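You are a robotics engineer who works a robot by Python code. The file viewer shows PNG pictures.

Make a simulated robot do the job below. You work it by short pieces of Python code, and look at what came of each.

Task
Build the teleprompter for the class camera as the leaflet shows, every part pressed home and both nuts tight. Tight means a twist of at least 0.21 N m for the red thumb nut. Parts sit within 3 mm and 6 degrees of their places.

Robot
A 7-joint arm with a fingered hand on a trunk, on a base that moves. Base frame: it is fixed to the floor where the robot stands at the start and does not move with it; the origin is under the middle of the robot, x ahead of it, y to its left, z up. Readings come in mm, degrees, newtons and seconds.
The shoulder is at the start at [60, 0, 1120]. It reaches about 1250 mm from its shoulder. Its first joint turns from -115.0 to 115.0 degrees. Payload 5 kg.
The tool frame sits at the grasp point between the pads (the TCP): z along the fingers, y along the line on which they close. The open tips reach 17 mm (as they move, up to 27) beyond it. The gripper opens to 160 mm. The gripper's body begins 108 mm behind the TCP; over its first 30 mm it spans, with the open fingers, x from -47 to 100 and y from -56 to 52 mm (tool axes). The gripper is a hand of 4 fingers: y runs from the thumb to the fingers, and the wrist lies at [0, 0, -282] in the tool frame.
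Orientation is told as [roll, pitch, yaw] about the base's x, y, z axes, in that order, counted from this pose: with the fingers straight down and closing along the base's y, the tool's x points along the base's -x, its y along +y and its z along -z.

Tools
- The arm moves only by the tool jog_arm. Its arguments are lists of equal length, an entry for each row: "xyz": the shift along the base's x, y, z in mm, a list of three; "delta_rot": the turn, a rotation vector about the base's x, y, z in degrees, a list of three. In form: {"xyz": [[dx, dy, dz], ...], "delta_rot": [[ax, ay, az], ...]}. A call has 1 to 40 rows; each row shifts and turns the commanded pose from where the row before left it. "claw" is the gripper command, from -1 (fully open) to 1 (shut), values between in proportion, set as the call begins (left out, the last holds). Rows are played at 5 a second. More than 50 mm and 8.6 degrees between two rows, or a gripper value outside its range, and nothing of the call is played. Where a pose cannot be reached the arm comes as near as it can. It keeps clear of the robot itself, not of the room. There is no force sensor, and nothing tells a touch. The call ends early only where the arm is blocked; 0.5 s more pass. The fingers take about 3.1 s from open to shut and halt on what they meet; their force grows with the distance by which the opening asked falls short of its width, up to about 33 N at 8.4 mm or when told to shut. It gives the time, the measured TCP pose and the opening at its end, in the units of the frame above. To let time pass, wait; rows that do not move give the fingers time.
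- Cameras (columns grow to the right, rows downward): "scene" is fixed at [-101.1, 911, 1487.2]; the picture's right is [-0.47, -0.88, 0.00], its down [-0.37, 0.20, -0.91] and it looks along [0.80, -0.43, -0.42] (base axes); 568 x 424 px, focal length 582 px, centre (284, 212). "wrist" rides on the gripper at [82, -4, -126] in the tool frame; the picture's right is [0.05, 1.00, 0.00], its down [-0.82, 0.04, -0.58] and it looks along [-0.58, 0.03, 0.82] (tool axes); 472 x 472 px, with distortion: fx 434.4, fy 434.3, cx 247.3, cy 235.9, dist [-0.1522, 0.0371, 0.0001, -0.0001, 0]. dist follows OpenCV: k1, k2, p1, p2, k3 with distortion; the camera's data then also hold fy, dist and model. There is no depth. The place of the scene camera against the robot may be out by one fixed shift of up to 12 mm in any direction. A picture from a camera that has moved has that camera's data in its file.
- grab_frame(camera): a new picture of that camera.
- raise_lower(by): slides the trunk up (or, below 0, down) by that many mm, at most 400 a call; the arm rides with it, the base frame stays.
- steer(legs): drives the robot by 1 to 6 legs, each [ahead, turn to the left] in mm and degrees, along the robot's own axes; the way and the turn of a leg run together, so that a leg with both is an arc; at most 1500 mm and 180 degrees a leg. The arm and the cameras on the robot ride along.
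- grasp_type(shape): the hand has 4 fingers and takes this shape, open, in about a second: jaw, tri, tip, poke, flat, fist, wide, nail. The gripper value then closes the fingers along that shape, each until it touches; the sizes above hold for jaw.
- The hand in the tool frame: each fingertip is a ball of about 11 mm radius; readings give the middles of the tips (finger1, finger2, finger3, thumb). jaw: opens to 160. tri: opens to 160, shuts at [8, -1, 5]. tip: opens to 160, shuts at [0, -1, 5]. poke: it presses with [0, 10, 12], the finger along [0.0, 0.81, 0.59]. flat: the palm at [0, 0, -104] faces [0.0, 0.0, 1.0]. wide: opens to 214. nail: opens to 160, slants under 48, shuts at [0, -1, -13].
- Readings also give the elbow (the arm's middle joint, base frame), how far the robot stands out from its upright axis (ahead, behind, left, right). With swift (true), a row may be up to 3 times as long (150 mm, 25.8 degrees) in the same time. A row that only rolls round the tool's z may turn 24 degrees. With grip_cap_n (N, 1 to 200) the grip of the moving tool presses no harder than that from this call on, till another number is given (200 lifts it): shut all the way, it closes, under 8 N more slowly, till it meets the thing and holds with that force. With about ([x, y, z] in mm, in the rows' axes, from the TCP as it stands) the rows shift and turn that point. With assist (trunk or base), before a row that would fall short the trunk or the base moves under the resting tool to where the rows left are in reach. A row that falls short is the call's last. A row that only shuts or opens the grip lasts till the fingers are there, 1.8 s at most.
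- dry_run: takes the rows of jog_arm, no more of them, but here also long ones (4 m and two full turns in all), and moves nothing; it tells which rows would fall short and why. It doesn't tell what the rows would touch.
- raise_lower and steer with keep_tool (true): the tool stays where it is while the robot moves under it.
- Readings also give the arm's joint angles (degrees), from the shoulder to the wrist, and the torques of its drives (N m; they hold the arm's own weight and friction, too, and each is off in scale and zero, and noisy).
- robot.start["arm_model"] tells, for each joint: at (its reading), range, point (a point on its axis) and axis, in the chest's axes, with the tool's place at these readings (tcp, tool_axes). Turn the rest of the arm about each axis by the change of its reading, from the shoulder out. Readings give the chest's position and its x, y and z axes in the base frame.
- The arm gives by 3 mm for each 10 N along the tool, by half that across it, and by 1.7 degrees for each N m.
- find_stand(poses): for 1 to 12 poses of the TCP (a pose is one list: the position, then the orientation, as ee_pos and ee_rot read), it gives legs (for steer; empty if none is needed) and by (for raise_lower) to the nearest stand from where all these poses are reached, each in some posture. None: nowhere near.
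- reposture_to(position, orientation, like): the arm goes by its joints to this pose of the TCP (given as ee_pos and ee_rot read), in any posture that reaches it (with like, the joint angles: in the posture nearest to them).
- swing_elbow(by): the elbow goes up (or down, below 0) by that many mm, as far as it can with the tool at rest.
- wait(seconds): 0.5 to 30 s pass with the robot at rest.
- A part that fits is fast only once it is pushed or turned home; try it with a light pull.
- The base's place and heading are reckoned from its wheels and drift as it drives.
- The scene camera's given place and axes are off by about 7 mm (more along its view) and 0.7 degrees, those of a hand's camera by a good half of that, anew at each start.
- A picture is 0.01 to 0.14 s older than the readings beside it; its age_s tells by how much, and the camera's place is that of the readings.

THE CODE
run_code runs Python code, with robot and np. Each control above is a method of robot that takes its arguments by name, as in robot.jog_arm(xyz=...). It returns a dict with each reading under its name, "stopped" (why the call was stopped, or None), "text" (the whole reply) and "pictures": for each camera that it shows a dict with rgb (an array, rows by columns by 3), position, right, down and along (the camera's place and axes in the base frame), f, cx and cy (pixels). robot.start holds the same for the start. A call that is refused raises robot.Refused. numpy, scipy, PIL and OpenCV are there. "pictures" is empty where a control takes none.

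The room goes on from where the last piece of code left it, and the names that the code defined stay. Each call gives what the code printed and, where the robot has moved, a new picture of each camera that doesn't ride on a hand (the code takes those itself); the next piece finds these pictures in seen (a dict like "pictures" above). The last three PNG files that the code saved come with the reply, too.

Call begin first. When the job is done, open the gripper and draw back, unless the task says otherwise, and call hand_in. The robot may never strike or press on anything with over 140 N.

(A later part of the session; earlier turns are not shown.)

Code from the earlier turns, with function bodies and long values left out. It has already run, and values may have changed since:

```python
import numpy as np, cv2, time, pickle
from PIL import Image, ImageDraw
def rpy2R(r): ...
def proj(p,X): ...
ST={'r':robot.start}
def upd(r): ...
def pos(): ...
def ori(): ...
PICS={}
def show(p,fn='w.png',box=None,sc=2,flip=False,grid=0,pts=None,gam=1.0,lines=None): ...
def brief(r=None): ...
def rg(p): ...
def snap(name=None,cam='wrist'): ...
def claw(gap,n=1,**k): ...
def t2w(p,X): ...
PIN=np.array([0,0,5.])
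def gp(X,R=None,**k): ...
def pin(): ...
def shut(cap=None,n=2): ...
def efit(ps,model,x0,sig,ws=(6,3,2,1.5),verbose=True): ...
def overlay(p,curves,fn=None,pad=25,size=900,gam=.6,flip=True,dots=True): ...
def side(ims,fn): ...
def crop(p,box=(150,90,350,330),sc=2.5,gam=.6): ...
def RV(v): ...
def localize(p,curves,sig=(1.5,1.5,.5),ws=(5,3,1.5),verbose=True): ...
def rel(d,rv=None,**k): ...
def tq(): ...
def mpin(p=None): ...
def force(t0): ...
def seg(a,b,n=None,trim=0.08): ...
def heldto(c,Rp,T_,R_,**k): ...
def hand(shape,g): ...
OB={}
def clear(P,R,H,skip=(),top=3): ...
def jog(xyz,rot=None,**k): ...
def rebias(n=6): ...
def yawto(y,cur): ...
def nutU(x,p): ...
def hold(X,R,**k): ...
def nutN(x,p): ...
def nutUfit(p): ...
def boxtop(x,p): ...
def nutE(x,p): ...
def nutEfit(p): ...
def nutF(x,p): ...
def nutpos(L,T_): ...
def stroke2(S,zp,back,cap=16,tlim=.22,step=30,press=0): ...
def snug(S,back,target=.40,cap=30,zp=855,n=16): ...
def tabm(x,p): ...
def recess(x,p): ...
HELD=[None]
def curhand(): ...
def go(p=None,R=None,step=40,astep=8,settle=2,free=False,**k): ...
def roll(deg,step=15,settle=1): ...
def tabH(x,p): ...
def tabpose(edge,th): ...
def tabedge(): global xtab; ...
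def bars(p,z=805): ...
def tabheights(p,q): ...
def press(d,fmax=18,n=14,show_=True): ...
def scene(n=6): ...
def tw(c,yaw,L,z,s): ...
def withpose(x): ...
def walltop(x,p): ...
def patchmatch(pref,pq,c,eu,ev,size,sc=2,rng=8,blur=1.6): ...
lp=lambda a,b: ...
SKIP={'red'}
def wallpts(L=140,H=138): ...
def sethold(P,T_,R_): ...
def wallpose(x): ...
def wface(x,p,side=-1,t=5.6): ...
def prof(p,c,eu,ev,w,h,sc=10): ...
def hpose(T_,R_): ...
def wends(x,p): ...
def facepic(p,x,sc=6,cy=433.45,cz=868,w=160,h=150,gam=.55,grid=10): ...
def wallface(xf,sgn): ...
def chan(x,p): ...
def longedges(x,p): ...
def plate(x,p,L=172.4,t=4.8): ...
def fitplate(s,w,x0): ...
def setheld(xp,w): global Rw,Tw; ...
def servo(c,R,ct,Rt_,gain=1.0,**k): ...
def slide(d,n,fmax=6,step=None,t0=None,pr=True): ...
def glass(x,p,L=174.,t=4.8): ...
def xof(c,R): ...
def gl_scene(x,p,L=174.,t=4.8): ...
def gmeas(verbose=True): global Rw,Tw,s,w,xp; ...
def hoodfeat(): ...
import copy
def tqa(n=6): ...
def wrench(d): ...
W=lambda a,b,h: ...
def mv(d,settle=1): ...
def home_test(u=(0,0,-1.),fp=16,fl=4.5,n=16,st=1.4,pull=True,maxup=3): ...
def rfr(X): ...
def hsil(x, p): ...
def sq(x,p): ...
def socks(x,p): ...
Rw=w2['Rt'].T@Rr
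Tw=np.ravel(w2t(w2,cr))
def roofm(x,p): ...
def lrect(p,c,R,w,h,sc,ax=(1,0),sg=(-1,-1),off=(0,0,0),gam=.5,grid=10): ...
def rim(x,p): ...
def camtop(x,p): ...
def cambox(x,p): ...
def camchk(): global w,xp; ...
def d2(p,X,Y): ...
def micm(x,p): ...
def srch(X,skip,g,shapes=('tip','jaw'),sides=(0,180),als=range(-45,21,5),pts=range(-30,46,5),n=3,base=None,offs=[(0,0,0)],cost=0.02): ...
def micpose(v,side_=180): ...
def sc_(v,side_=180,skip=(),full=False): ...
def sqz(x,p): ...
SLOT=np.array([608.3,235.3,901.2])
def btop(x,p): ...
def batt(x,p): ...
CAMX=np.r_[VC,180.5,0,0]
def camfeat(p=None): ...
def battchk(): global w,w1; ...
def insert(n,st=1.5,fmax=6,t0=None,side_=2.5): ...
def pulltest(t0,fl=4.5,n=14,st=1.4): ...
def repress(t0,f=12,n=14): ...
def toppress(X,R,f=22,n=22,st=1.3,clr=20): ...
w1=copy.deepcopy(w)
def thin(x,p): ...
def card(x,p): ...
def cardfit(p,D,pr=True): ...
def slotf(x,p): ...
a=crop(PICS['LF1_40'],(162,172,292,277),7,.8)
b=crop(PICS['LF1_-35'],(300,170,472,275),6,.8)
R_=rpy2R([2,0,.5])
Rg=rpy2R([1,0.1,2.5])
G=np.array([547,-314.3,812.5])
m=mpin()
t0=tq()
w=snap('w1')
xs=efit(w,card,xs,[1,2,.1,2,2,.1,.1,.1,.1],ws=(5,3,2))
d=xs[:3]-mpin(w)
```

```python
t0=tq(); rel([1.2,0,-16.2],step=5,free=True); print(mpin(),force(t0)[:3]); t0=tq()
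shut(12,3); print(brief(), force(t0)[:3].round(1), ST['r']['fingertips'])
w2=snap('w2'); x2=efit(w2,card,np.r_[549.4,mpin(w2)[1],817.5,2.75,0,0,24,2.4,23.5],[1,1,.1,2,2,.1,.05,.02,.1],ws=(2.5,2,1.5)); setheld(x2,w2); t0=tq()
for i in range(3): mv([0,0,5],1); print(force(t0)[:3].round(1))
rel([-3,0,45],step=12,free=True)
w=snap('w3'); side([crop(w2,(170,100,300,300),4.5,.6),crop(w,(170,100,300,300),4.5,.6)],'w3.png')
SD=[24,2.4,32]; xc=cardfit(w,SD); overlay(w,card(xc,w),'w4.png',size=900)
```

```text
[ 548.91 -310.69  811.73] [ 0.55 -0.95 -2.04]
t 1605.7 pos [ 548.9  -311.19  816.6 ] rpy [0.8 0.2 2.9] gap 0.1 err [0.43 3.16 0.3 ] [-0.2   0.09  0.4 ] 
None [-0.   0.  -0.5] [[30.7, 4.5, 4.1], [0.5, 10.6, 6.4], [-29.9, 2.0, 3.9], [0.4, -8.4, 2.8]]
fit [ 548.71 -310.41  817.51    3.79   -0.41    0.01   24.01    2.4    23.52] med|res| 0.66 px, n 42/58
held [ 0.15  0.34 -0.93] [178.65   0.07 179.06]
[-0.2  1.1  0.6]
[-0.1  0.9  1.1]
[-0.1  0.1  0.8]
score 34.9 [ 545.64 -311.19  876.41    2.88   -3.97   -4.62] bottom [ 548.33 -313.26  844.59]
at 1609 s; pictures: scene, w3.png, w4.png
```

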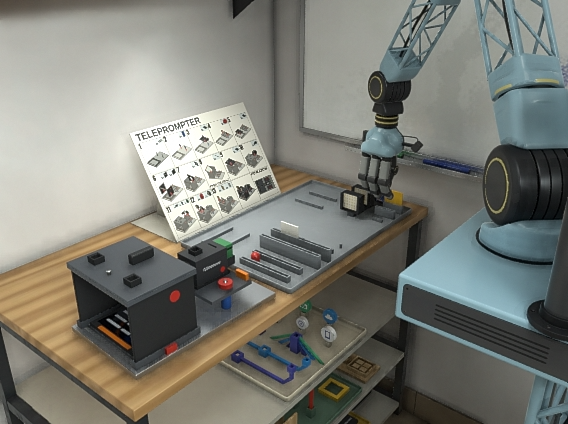

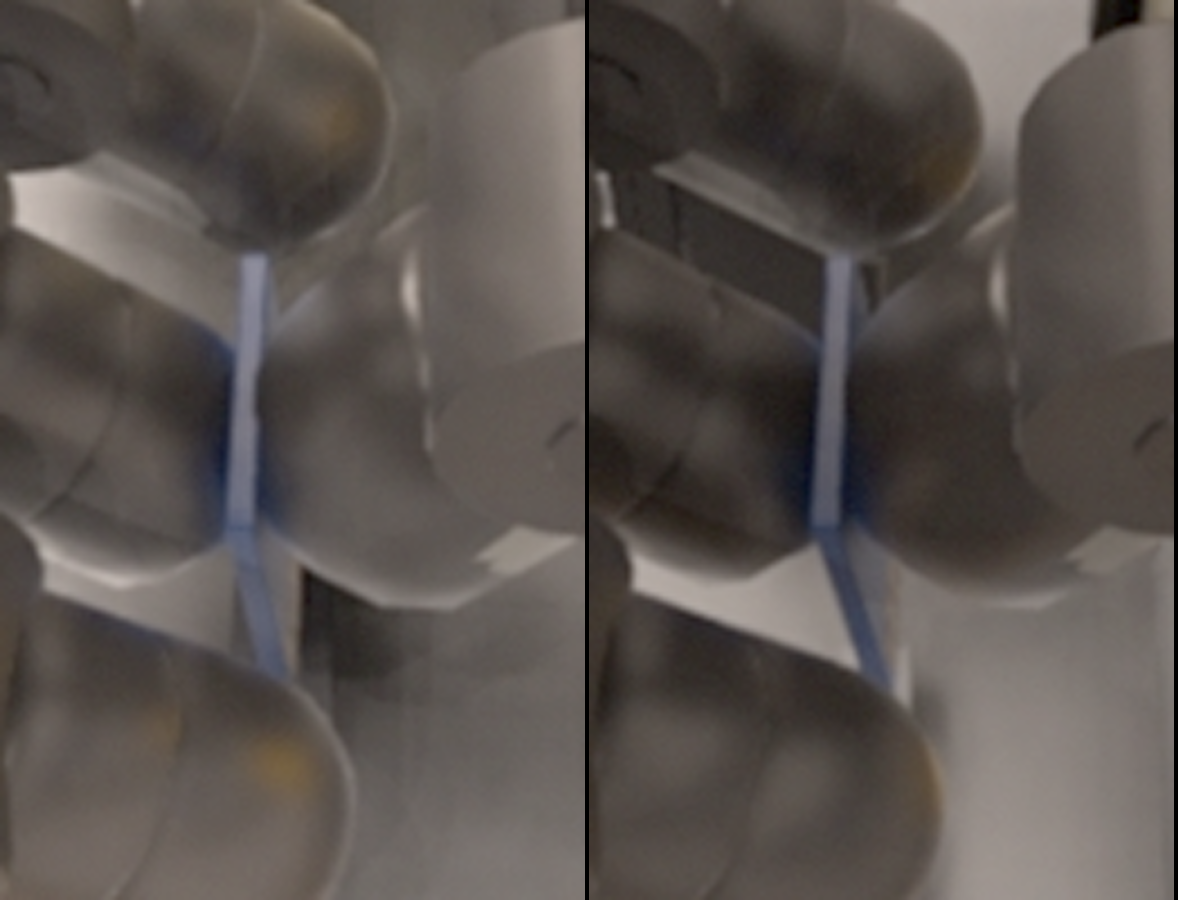

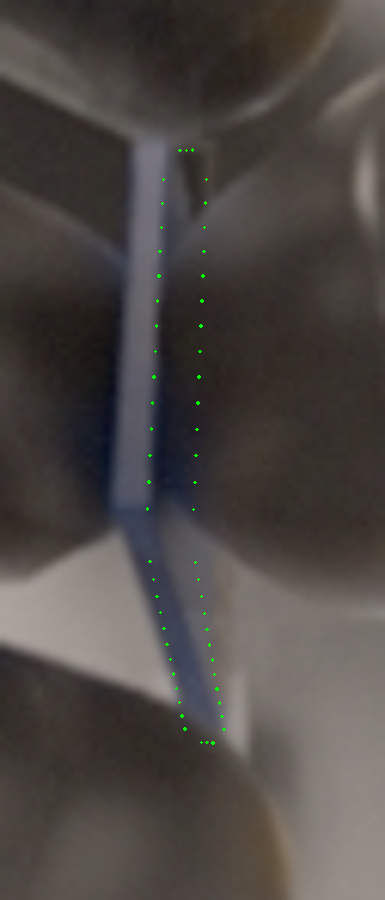

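```python
def card2(x,p,hm=.8):
    c,R=wallpose(x); L,t,H=x[6:9]; W=lambda a,b,h=0:c+R@np.array([a*L/2,b*t/2,-h*H])
    if p['cam']=='scene':
        return [seg(W(-1,1,1),W(1,1,1),10,.1),seg(W(-1,-1,.65),W(-1,-1,1),5,.15),seg(W(1,1,.7),W(1,1,1),5,.15)]
    return [seg(W(-1,-1),W(1,-1),14),seg(W(1,1),W(-1,1),14),seg(W(1,-1),W(1,1),3,.35),seg(W(-1,-1),W(-1,1),3,.35),seg(W(-1,-1,.1),W(-1,-1,hm),12),seg(W(-1,1,.1),W(-1,1,hm),12)]
x0=xc.copy(); x0[1]+=2.3; x0[2]+=.3; x0[4]=-11; x0[5]=0; x0[7]=2.0
xc=efit(w,card2,x0,[.5,1,.5,2,3,1,.01,.2,.01],ws=(3,2,1.5)); overlay(w,card2(xc,w),'w4.png',size=900); setheld(xc,w); SD=list(xc[6:9])
sethold([[a,0,-h,2] for a in (-10,10) for h in (2,30)],Tw,Rw); OB.pop('sd'); SKIP.clear()
rel([0,20,50],step=20,settle=0)
heldto([600,100,985],RV([0,0,.5]),Tw,Rw,settle=0); heldto(SLOT+[0,-3,65],RV([0,0,.5]),Tw,Rw,settle=0); heldto(SLOT+[0,-3,42],RV([0,0,.5]),Tw,Rw,step=8,settle=3); print(hpose(Tw,Rw))
w=snap('w5'); s=scene(8); show(w,'w5.png',sc=2,flip=True,gam=.6)
x0=np.r_[xof(np.ravel(t2w(w,Tw)),w['Rt']@Rw),SD]; overlay(s,card2(x0,s)+sqz(np.r_[SLOT,27,5.2],None),'s5.png',size=900,pad=15)
```

```text
fit [ 546.66 -309.09  876.85    3.41   -9.21    1.69   24.      1.86   31.98] med|res| 0.17 px, n 58/58
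held [-0.54  2.62 -1.2 ] [170.    -1.59 179.7 ]
(array([608.47, 236.52, 943.65]), array([-0.01, -0.19,  0.77]))
at 1616 s; pictures: scene, w4.png, w5.png, s5.png
```

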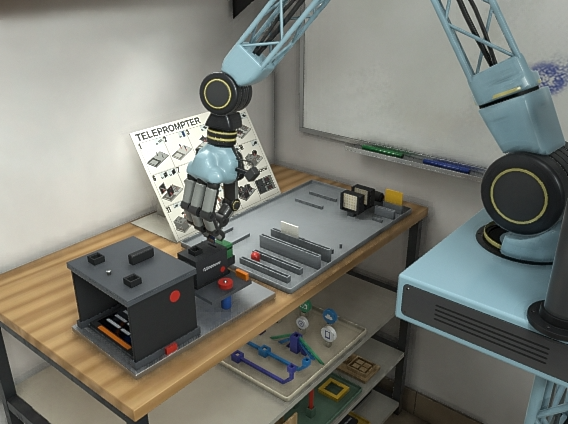

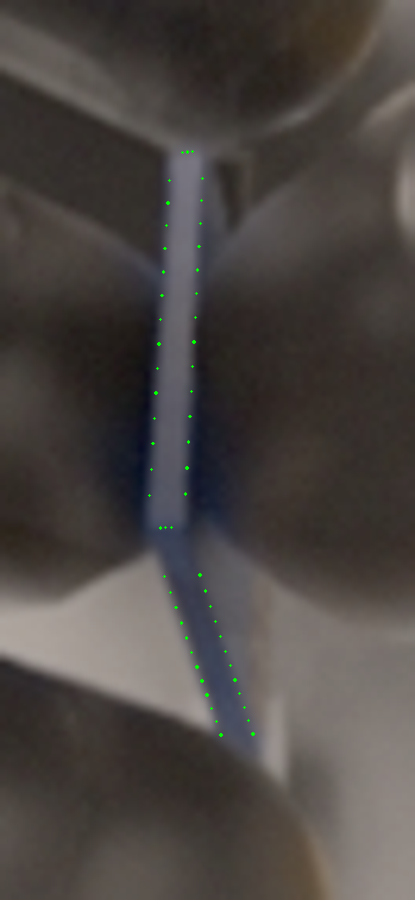

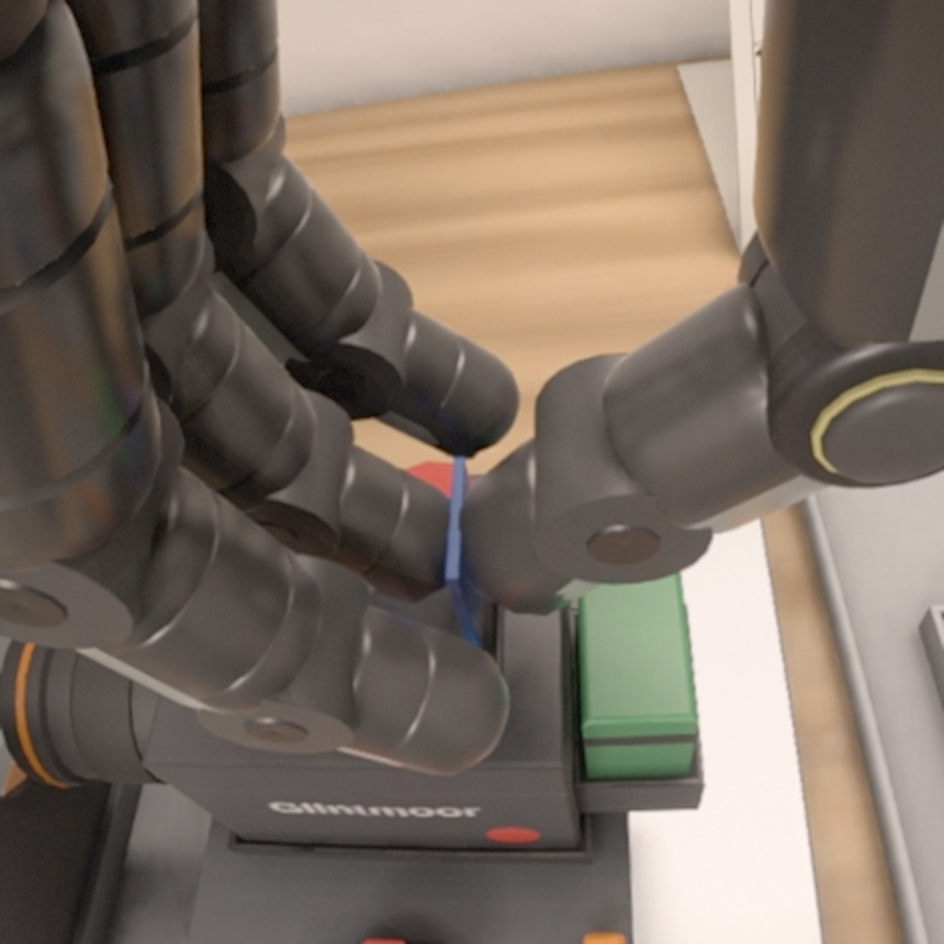

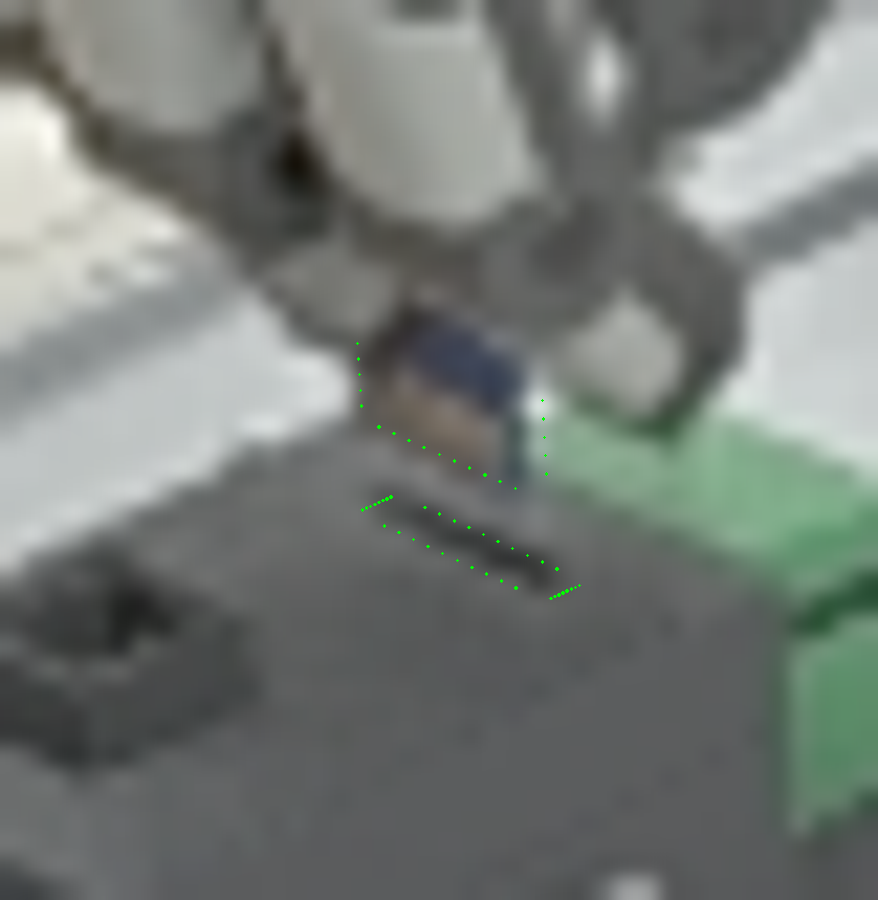

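```python
def camfeat0():
    c,R=wallpose(CAMX); W=lambda a,b,z=0:c+R@np.array([a*29,b*42.25,z])
    return [seg(W(1,1),W(-.1,1),14,.08),seg(W(1,1),W(1,.65),6,.1),seg(W(1,-1),W(1,-.2),10,.1),seg(W(1,-1),W(.4,-1),6,.1),seg(W(1,1,-3),W(1,1,-30),8,.1),seg(W(1,-1,-3),W(1,-1,-25),8,.1)]
def sdchk():
    global w,w1,xc,s
    w=snap('w5'); w1=copy.deepcopy(w); sh=localize(w1,camfeat0(),sig=(1.5,2,1),ws=(5,3,2),verbose=False)
    xc=efit(w1,card2,np.r_[xof(np.ravel(t2w(w1,Tw)),w1['Rt']@Rw),SD],[.3,.5,.3,2,3,1,.01,.01,.01],ws=(2.5,2,1.5),verbose=False); c,R=wallpose(xc)
    print('shift',sh,'angles',xc[3:6],'bottom-slot',c+R@[0,0,-32]-SLOT); return c,R
c,R=sdchk(); overlay(w1,camfeat0()+card2(xc,w1)+sqz(np.r_[SLOT,27,5.2],None),'w6.png',size=1100,gam=.5)
```

```text
shift [ 0.56  0.3  -1.82] angles [ 0.36  0.86 -1.42] bottom-slot [1.77 1.12 8.33]
at 1616 s; pictures: w6.png
```

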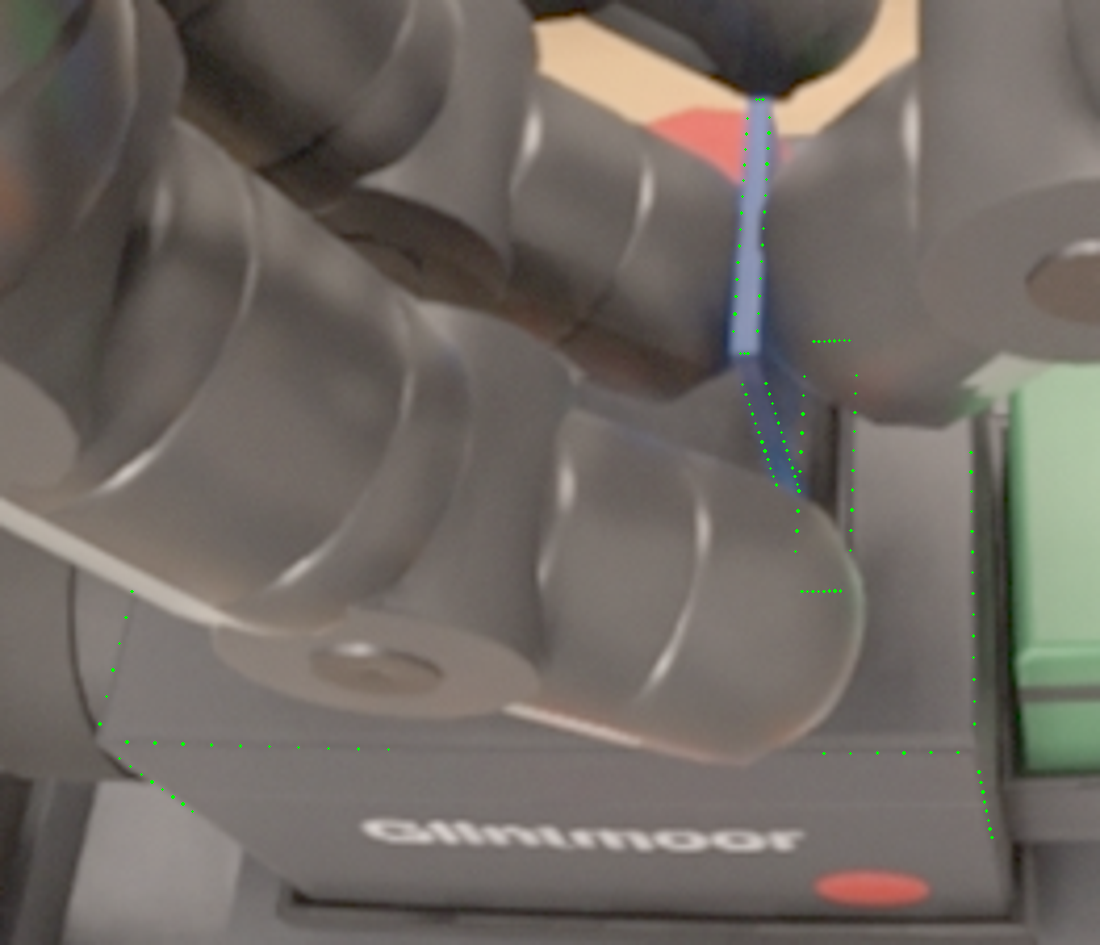

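```python
servo(c,R@RV([0,.5,0]),SLOT+[0,0,35],RV([0,0,.5]),gain=.95); c,R=sdchk()
s=scene(12); overlay(s,card2(xc,s)+sqz(np.r_[SLOT,27,5.2],None),'s6.png',size=900,pad=10)
overlay(w1,camfeat0()+card2(xc,w1)+sqz(np.r_[SLOT,27,5.2],None),'w7.png',size=1100,gam=.5)
```

```text
shift [-0.39 -0.19 -2.16] angles [ 0.44  0.32 -0.51] bottom-slot [-0.02 -0.85  3.27]
at 1617 s; pictures: scene, s6.png, w7.png
```

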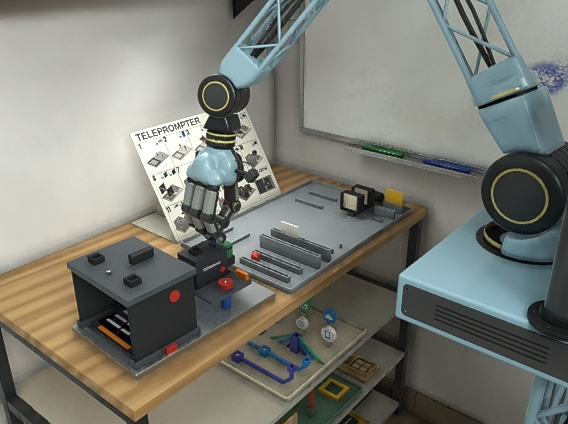

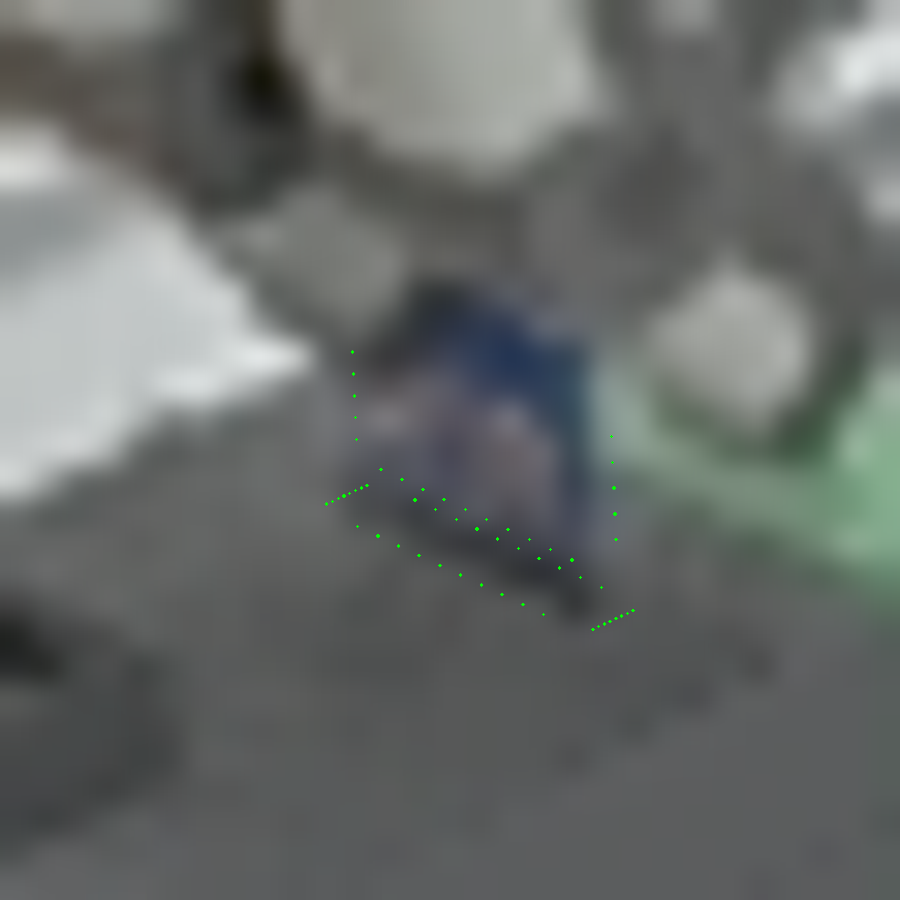

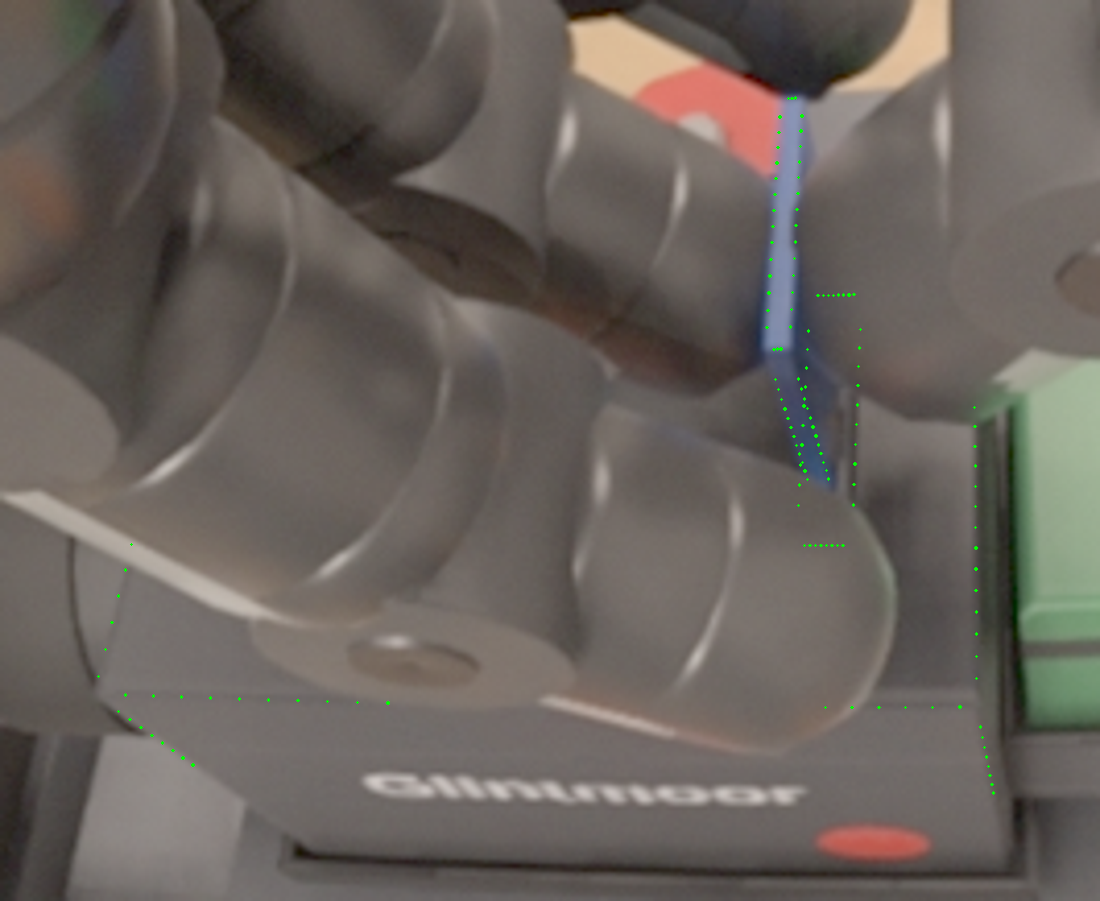

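```python
mv([-.3,.7,0]); t0=insert(10,1.3,fmax=4)
c,R=sdchk(); s=scene(12); overlay(s,card2(xc,s)+sqz(np.r_[SLOT,27,5.2],None),'s6.png',size=900,pad=12)
overlay(w1,camfeat0()+card2(xc,w1),'w7.png',size=1100,gam=.5)
```

```text
[607.5 236.2 936.2] [ 0.3  0.1 -0.6]
[607.2 236.5 935.3] [-0.9  0.2  0.2]
[608.7 236.3 933.2] [ 0.4  0.  -1.6]
[607.1 236.5 931.5] [-0.4 -0.1  0.6]
[608.2 237.5 930.6] [-0.  -0.2 -0.8]
[607.3 235.4 930.3] [-1.  -0.   0.6]
[608.4 237.2 928.2] [-0.8 -0.4 -0.7]
[608.2 236.1 926.7] [-1.  -0.4  1.2]
[607.7 236.5 925.3] [-0.2 -0.9  1.4]
[607.7 235.2 924.5] [-1.3 -0.5  0.7]
shift [ 1.67  1.61 -3.43] angles [0.43 1.61 1.07] bottom-slot [  0.76   2.24 -12.15]
at 1623 s; pictures: scene, s6.png, w7.png
```

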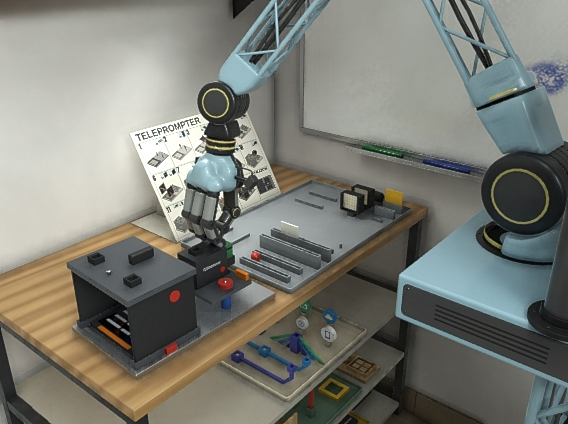

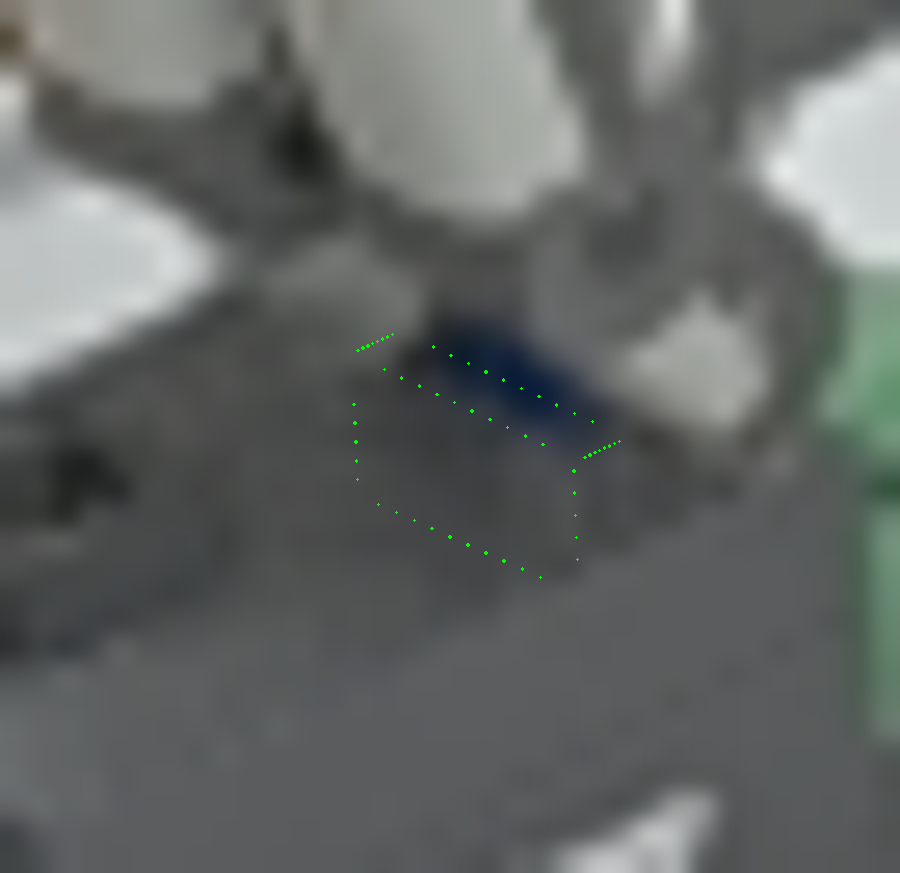

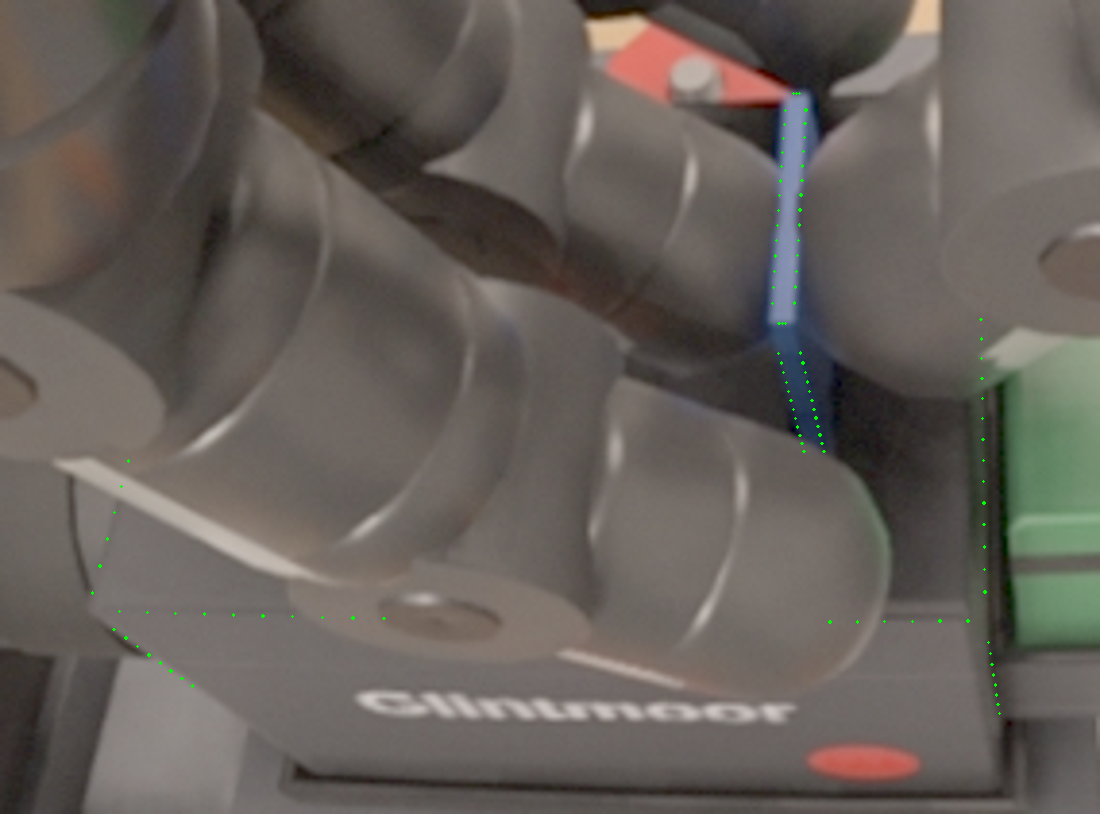

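```python
t0=insert(3,1.2,fmax=3,t0=t0); mv([0,0,.5],0)
claw(14,3); HELD[0]=None; rel([0,0,30],free=True,step=10); rel([0,0,25],[-9,0,0],free=True); claw(70,4)
w=snap('w6'); show(w,'w8.png',sc=2,flip=True,gam=.6)
s=scene(10); show(s,'s8.png',box=(185,215,255,275),sc=13,gam=.6)
```

```text
[607.7 235.1 924.3] [-1.1  0.3  1.4]
[607.7 234.9 924.1] [-0.3 -0.4  4.1]
at 1630 s; pictures: scene, w8.png, s8.png
```

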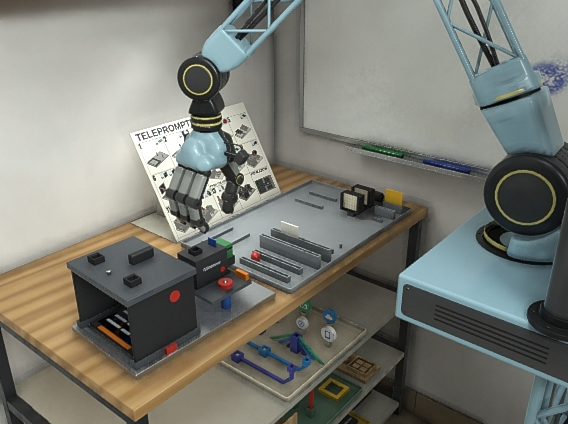

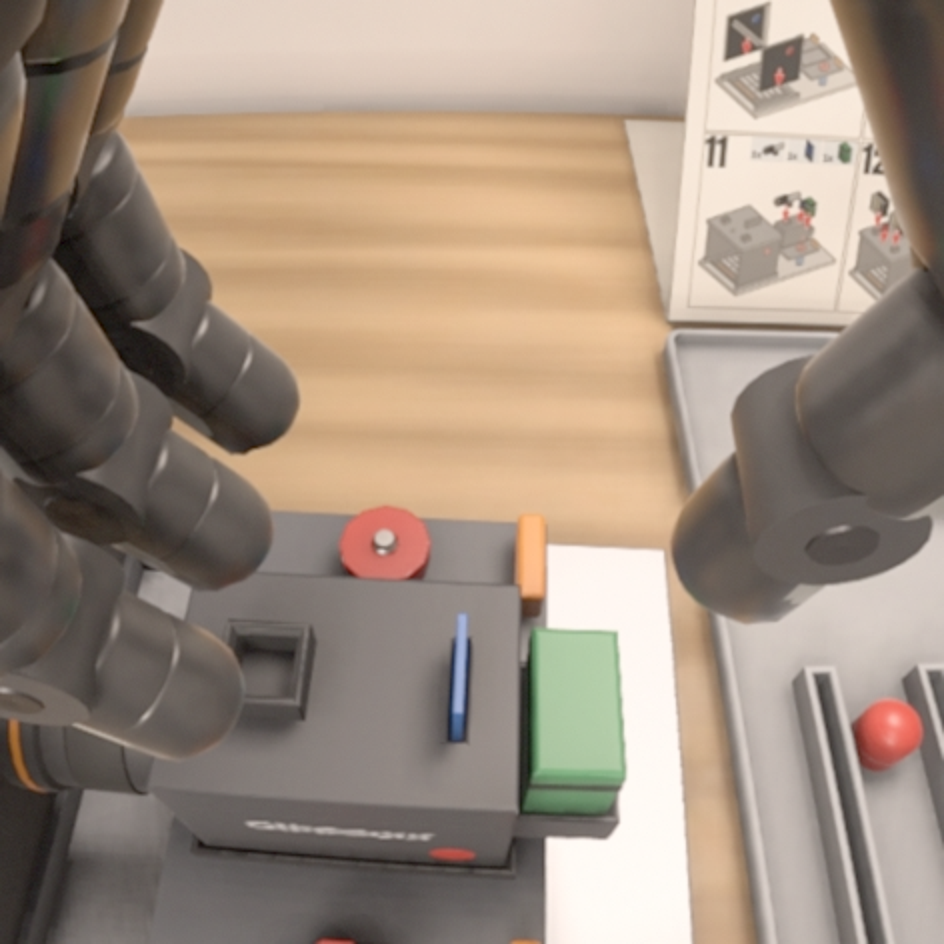

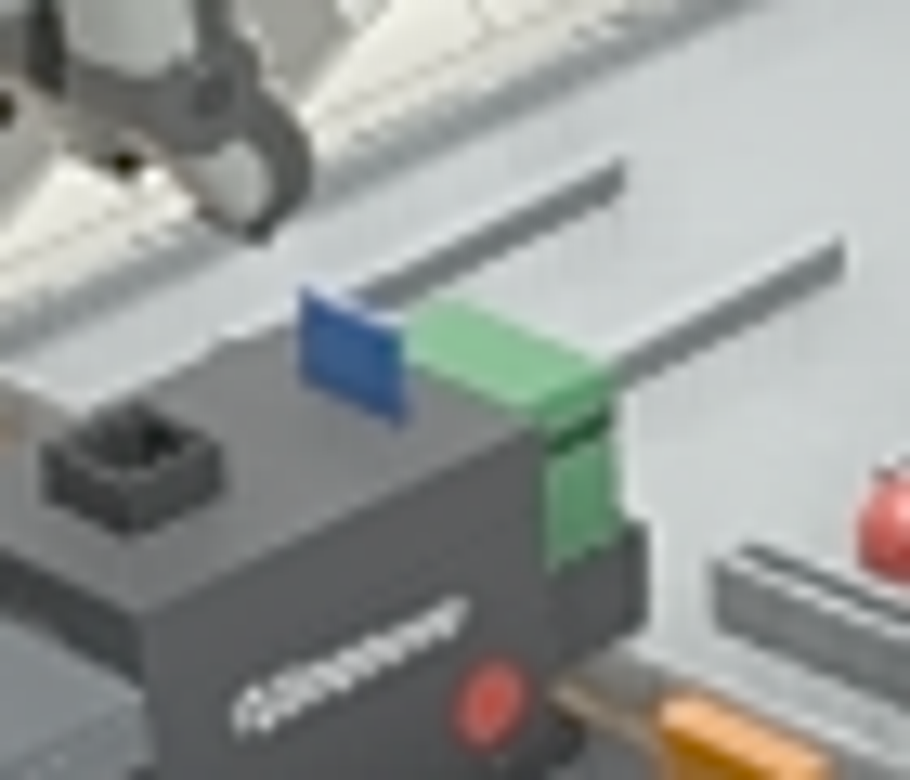

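```python
import inspect
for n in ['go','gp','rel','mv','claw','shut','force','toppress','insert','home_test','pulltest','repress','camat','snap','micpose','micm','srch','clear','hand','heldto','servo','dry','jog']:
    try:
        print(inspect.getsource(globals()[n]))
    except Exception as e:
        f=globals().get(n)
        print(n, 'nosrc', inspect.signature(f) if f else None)
print(brief())
```

```text
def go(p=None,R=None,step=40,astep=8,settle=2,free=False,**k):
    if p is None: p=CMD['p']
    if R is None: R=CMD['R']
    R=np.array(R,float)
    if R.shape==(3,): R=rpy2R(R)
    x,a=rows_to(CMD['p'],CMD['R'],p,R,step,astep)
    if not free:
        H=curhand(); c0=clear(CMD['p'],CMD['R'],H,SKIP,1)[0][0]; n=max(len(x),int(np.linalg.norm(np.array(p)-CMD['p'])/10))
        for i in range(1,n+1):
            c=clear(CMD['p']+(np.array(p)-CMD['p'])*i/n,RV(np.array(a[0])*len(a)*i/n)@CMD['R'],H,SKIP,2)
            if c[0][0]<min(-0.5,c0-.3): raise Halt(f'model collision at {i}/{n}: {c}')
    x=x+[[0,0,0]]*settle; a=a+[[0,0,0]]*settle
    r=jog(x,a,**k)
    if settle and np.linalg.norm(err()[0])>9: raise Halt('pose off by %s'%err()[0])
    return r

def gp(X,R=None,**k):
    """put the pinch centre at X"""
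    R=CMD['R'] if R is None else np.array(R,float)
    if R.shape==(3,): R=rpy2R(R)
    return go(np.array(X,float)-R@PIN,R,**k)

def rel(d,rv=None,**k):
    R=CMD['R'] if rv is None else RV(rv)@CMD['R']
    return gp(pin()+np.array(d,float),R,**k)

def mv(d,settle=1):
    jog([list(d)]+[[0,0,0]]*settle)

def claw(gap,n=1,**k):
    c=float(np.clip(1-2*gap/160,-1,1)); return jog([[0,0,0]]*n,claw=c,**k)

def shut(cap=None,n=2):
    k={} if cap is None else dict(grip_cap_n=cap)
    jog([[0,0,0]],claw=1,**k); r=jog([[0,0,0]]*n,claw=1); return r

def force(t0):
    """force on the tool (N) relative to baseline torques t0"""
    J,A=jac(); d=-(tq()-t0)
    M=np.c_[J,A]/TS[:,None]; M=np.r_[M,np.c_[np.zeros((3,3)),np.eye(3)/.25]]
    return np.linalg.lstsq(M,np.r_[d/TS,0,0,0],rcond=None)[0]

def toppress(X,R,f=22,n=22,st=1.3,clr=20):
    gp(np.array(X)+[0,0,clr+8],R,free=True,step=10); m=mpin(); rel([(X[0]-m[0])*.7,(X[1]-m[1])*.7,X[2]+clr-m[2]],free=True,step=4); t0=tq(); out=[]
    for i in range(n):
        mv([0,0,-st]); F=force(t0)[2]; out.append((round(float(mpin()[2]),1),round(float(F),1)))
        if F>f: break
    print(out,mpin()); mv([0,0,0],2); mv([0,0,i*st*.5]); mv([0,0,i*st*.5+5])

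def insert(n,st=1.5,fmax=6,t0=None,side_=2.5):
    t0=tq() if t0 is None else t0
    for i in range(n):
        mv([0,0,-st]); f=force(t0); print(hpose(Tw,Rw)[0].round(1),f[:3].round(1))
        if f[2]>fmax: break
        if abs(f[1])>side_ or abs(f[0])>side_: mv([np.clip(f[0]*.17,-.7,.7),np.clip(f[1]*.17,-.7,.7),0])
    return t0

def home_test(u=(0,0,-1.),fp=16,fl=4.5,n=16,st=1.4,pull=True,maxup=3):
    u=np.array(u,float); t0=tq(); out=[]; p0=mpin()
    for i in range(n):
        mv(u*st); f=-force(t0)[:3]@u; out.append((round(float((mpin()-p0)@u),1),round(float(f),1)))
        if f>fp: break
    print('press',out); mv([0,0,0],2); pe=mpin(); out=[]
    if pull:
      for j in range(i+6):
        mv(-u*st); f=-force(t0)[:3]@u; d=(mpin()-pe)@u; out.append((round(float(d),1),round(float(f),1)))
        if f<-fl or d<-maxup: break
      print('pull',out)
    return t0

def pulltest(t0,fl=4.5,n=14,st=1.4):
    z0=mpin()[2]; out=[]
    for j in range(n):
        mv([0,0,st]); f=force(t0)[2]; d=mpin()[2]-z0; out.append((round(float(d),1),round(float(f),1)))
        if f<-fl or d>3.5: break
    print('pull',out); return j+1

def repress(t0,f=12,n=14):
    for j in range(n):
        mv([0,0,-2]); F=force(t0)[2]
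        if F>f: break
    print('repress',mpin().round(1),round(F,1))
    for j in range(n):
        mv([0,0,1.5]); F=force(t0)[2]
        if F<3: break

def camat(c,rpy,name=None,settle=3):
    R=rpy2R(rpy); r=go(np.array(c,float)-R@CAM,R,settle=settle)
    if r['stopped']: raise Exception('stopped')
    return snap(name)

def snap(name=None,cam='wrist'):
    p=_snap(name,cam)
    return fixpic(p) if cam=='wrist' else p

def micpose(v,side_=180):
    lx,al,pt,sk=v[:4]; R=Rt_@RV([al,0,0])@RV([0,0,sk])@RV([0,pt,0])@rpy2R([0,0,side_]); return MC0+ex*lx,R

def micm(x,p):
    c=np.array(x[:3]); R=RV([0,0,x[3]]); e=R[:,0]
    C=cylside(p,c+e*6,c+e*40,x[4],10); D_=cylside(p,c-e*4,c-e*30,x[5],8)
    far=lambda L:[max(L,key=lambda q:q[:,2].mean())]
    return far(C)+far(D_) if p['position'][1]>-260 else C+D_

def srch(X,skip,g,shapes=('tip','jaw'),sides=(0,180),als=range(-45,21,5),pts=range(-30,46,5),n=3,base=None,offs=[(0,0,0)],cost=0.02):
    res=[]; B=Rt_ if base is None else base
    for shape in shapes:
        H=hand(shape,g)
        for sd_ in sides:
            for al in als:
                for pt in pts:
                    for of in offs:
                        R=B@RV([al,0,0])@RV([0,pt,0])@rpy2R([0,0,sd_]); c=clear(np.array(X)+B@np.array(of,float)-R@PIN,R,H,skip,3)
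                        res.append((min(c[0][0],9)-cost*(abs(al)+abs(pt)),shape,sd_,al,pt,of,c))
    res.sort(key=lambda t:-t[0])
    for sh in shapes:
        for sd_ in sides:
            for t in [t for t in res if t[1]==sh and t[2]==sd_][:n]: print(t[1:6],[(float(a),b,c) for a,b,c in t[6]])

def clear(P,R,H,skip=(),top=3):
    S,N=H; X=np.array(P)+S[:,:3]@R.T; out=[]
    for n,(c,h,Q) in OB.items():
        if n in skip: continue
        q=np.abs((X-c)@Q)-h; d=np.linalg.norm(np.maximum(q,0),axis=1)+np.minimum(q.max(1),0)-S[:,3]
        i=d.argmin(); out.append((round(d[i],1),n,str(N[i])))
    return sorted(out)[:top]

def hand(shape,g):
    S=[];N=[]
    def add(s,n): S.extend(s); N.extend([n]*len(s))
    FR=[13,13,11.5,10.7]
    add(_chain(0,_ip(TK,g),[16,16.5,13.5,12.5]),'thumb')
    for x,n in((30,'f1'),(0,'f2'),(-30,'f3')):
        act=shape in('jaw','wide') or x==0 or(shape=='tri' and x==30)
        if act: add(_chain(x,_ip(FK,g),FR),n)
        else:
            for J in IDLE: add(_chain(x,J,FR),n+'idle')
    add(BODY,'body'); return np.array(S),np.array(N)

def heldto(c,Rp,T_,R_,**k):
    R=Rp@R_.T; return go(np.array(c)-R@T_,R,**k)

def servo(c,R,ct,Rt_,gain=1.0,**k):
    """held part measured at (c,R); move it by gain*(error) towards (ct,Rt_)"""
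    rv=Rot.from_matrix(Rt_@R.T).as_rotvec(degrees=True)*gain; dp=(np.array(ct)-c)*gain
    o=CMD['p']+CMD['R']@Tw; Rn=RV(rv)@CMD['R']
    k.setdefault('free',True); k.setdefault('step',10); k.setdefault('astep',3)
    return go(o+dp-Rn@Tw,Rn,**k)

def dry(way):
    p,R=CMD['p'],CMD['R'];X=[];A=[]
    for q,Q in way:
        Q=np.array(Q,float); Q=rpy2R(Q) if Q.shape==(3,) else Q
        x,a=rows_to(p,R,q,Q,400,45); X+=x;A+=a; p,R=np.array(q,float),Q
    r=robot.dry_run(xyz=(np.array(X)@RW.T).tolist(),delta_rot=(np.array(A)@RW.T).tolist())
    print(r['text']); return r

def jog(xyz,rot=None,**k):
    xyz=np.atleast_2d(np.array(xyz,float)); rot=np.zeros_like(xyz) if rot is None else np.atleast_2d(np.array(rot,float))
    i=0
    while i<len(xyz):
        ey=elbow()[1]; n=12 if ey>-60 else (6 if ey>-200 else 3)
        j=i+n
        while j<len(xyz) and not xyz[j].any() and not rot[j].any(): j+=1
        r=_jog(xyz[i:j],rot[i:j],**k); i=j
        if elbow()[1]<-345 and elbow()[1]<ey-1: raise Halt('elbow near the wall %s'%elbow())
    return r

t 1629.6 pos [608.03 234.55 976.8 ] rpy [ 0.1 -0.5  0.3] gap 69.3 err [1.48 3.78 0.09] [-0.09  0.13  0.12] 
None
at 1630 s; pictures: none, as the robot has not moved
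```

```python
p=snap('SDa'); 
from PIL import Image
Image.fromarray(p['rgb']).resize((944,944),Image.BICUBIC).save('sda.png')
s=robot.grab_frame(camera='scene')
Image.fromarray(s['pictures']['scene']['rgb']).resize((1136,848),Image.BICUBIC).save('sdb.png')
```

```text
at 1630 s; pictures: sda.png, sdb.png
```

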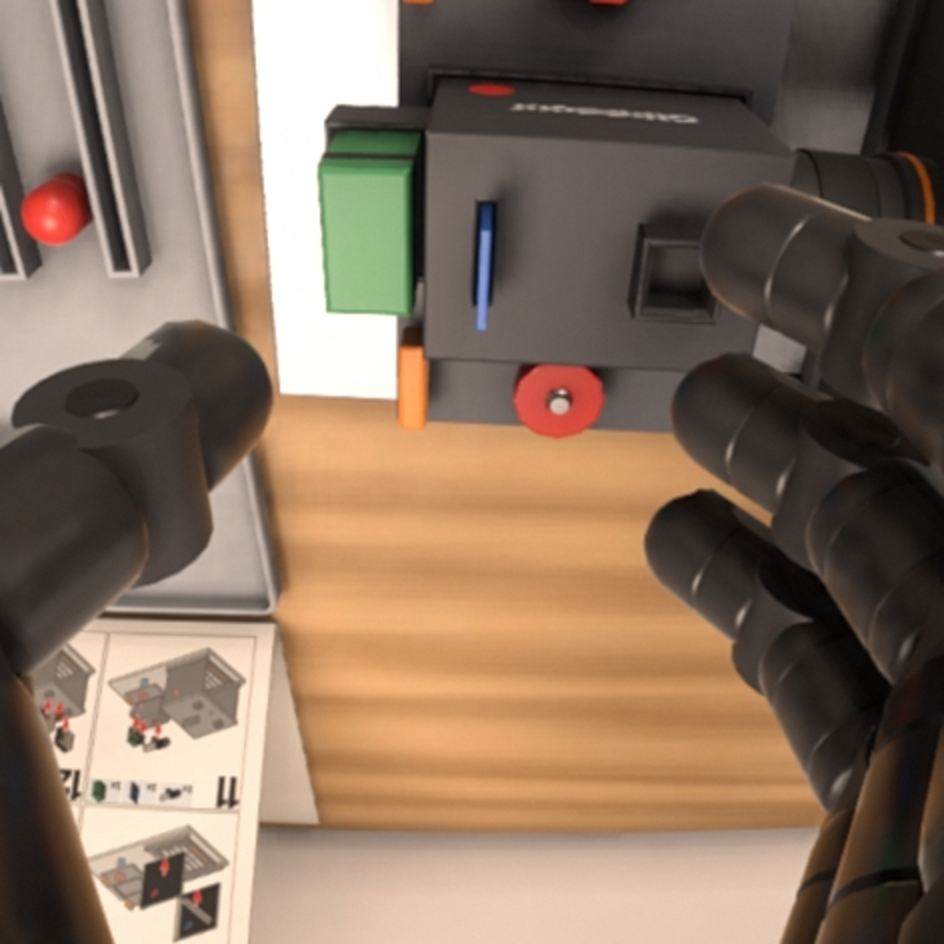

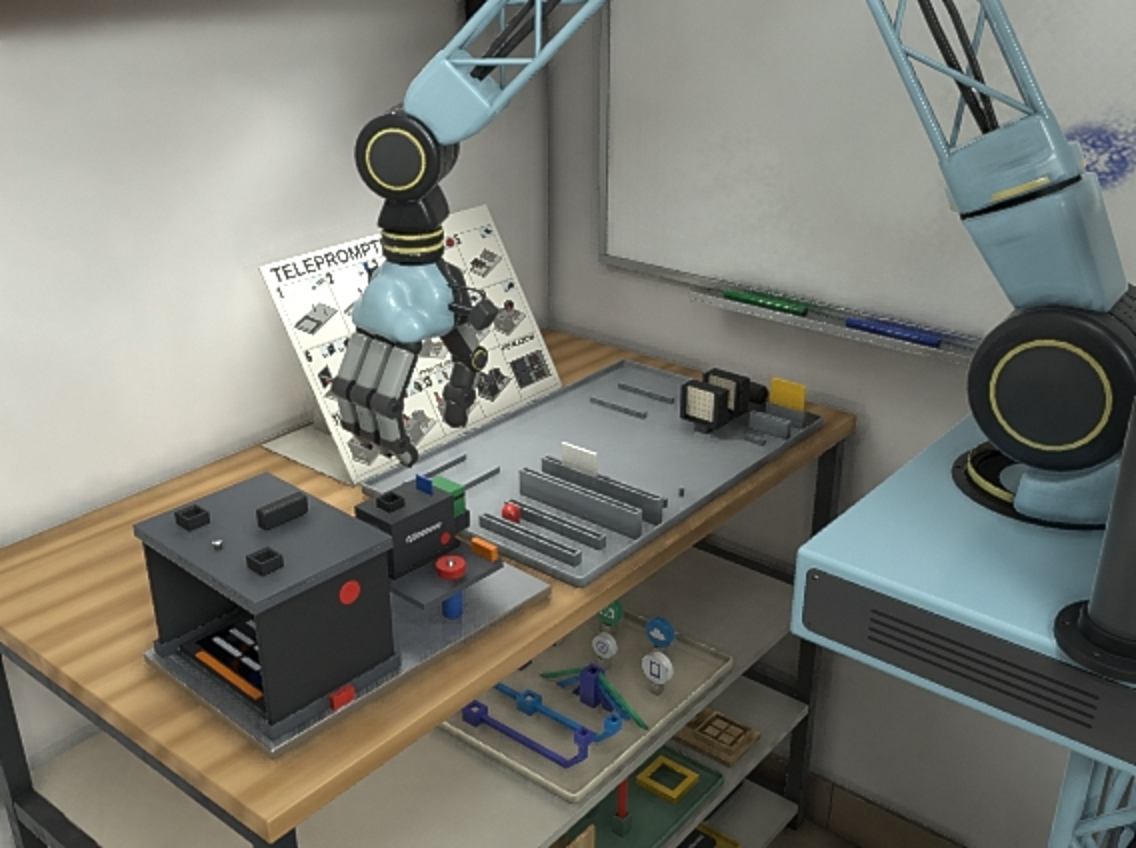

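```python
r=shut(30,3)
print({k:v for k,v in r.items() if k not in('pictures','text')})
print(r['text'])
print(mpin(),pin())
```

```text
{'stopped': None, 'time': 1633.8, 'ee_pos': [926.3, 509.3, 976.8], 'ee_rot': [0.1, -0.5, 19.7], 'finger_gap': 0.0, 'shape': 'jaw', 'fingertips': [[30.2, -1.4, 3.0], [0.0, 11.2, 8.0], [-30.0, -1.7, 3.3], [0.2, -6.5, 2.2]], 'joint angles': [-4.1, 25.0, 19.8, 111.8, -11.9, 44.6, -57.3], 'joint torques': [-1.01, -31.41, 1.34, -17.67, -0.14, -0.15, -0.24], 'elbow': [698.2, 233.5, 1556.6], "joints allow a turn about the tool's z of": [290.0, -160.0], 'trunk travel left (down, up)': [-474.0, 516.0], 'robot x, y, heading': [430.7, 86.1, 21.9], 'stands out': [686.0, 310.0, 350.0, 350.0], 'chest position': [426.9, 88.0, 1119.5], 'chest axes': [[0.9286, 0.3711, -0.0001], [-0.3711, 0.9286, -0.0001], [0.0, 0.0002, 1.0]]}
time: 1633.8
ee_pos: [926.3, 509.3, 976.8]
ee_rot: [0.1, -0.5, 19.7]
finger_gap: 0.0
shape: jaw
fingertips: [[30.2, -1.4, 3.0], [0.0, 11.2, 8.0], [-30.0, -1.7, 3.3], [0.2, -6.5, 2.2]]
joint angles: [-4.1, 25.0, 19.8, 111.8, -11.9, 44.6, -57.3]
joint torques: [-1.01, -31.41, 1.34, -17.67, -0.14, -0.15, -0.24]
elbow: [698.2, 233.5, 1556.6]
joints allow a turn about the tool's z of: [290.0, -160.0]
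trunk travel left (down, up): [-474.0, 516.0]
robot x, y, heading: [430.7, 86.1, 21.9]
stands out: [686.0, 310.0, 350.0, 350.0]
chest position: [426.9, 88.0, 1119.5]
chest axes: [[0.9286, 0.3711, -0.0001], [-0.3711, 0.9286, -0.0001], [0.0, 0.0002, 1.0]]
[608.22 234.81 971.51] [606.61 230.79 971.71]
at 1634 s; pictures: scene
```

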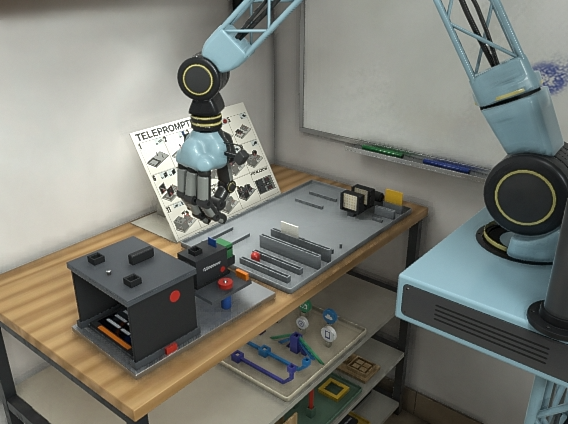

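```python
import copy
R=rpy2R([0,0,0])
gp([608.3-1.5,224.1-3.5,946],R,free=True,step=10); m=mpin(); print(m)
rel([608.3-m[0],224.1-m[1],940-m[2]],free=True,step=4); print(mpin())
p=snap('SDb'); q=copy.deepcopy(p)
ball=pos()+ (ori() if np.shape(ori())==(3,3) else rpy2R(ori()))@np.array([0,11.2,8.0]); print(ball)
show(p,'sdc.png',box=(120,100,380,360),sc=3.5,gam=.7,pts=proj(p,[[608.3-12,235.3,918],[608.3+12,235.3,918],ball,[608.3-12,235.3,901.2]]))
```

```text
[607.65 224.33 946.25]
[607.23 223.91 939.84]
[607.61 235.04 937.36]
at 1640 s; pictures: scene, sdc.png
```

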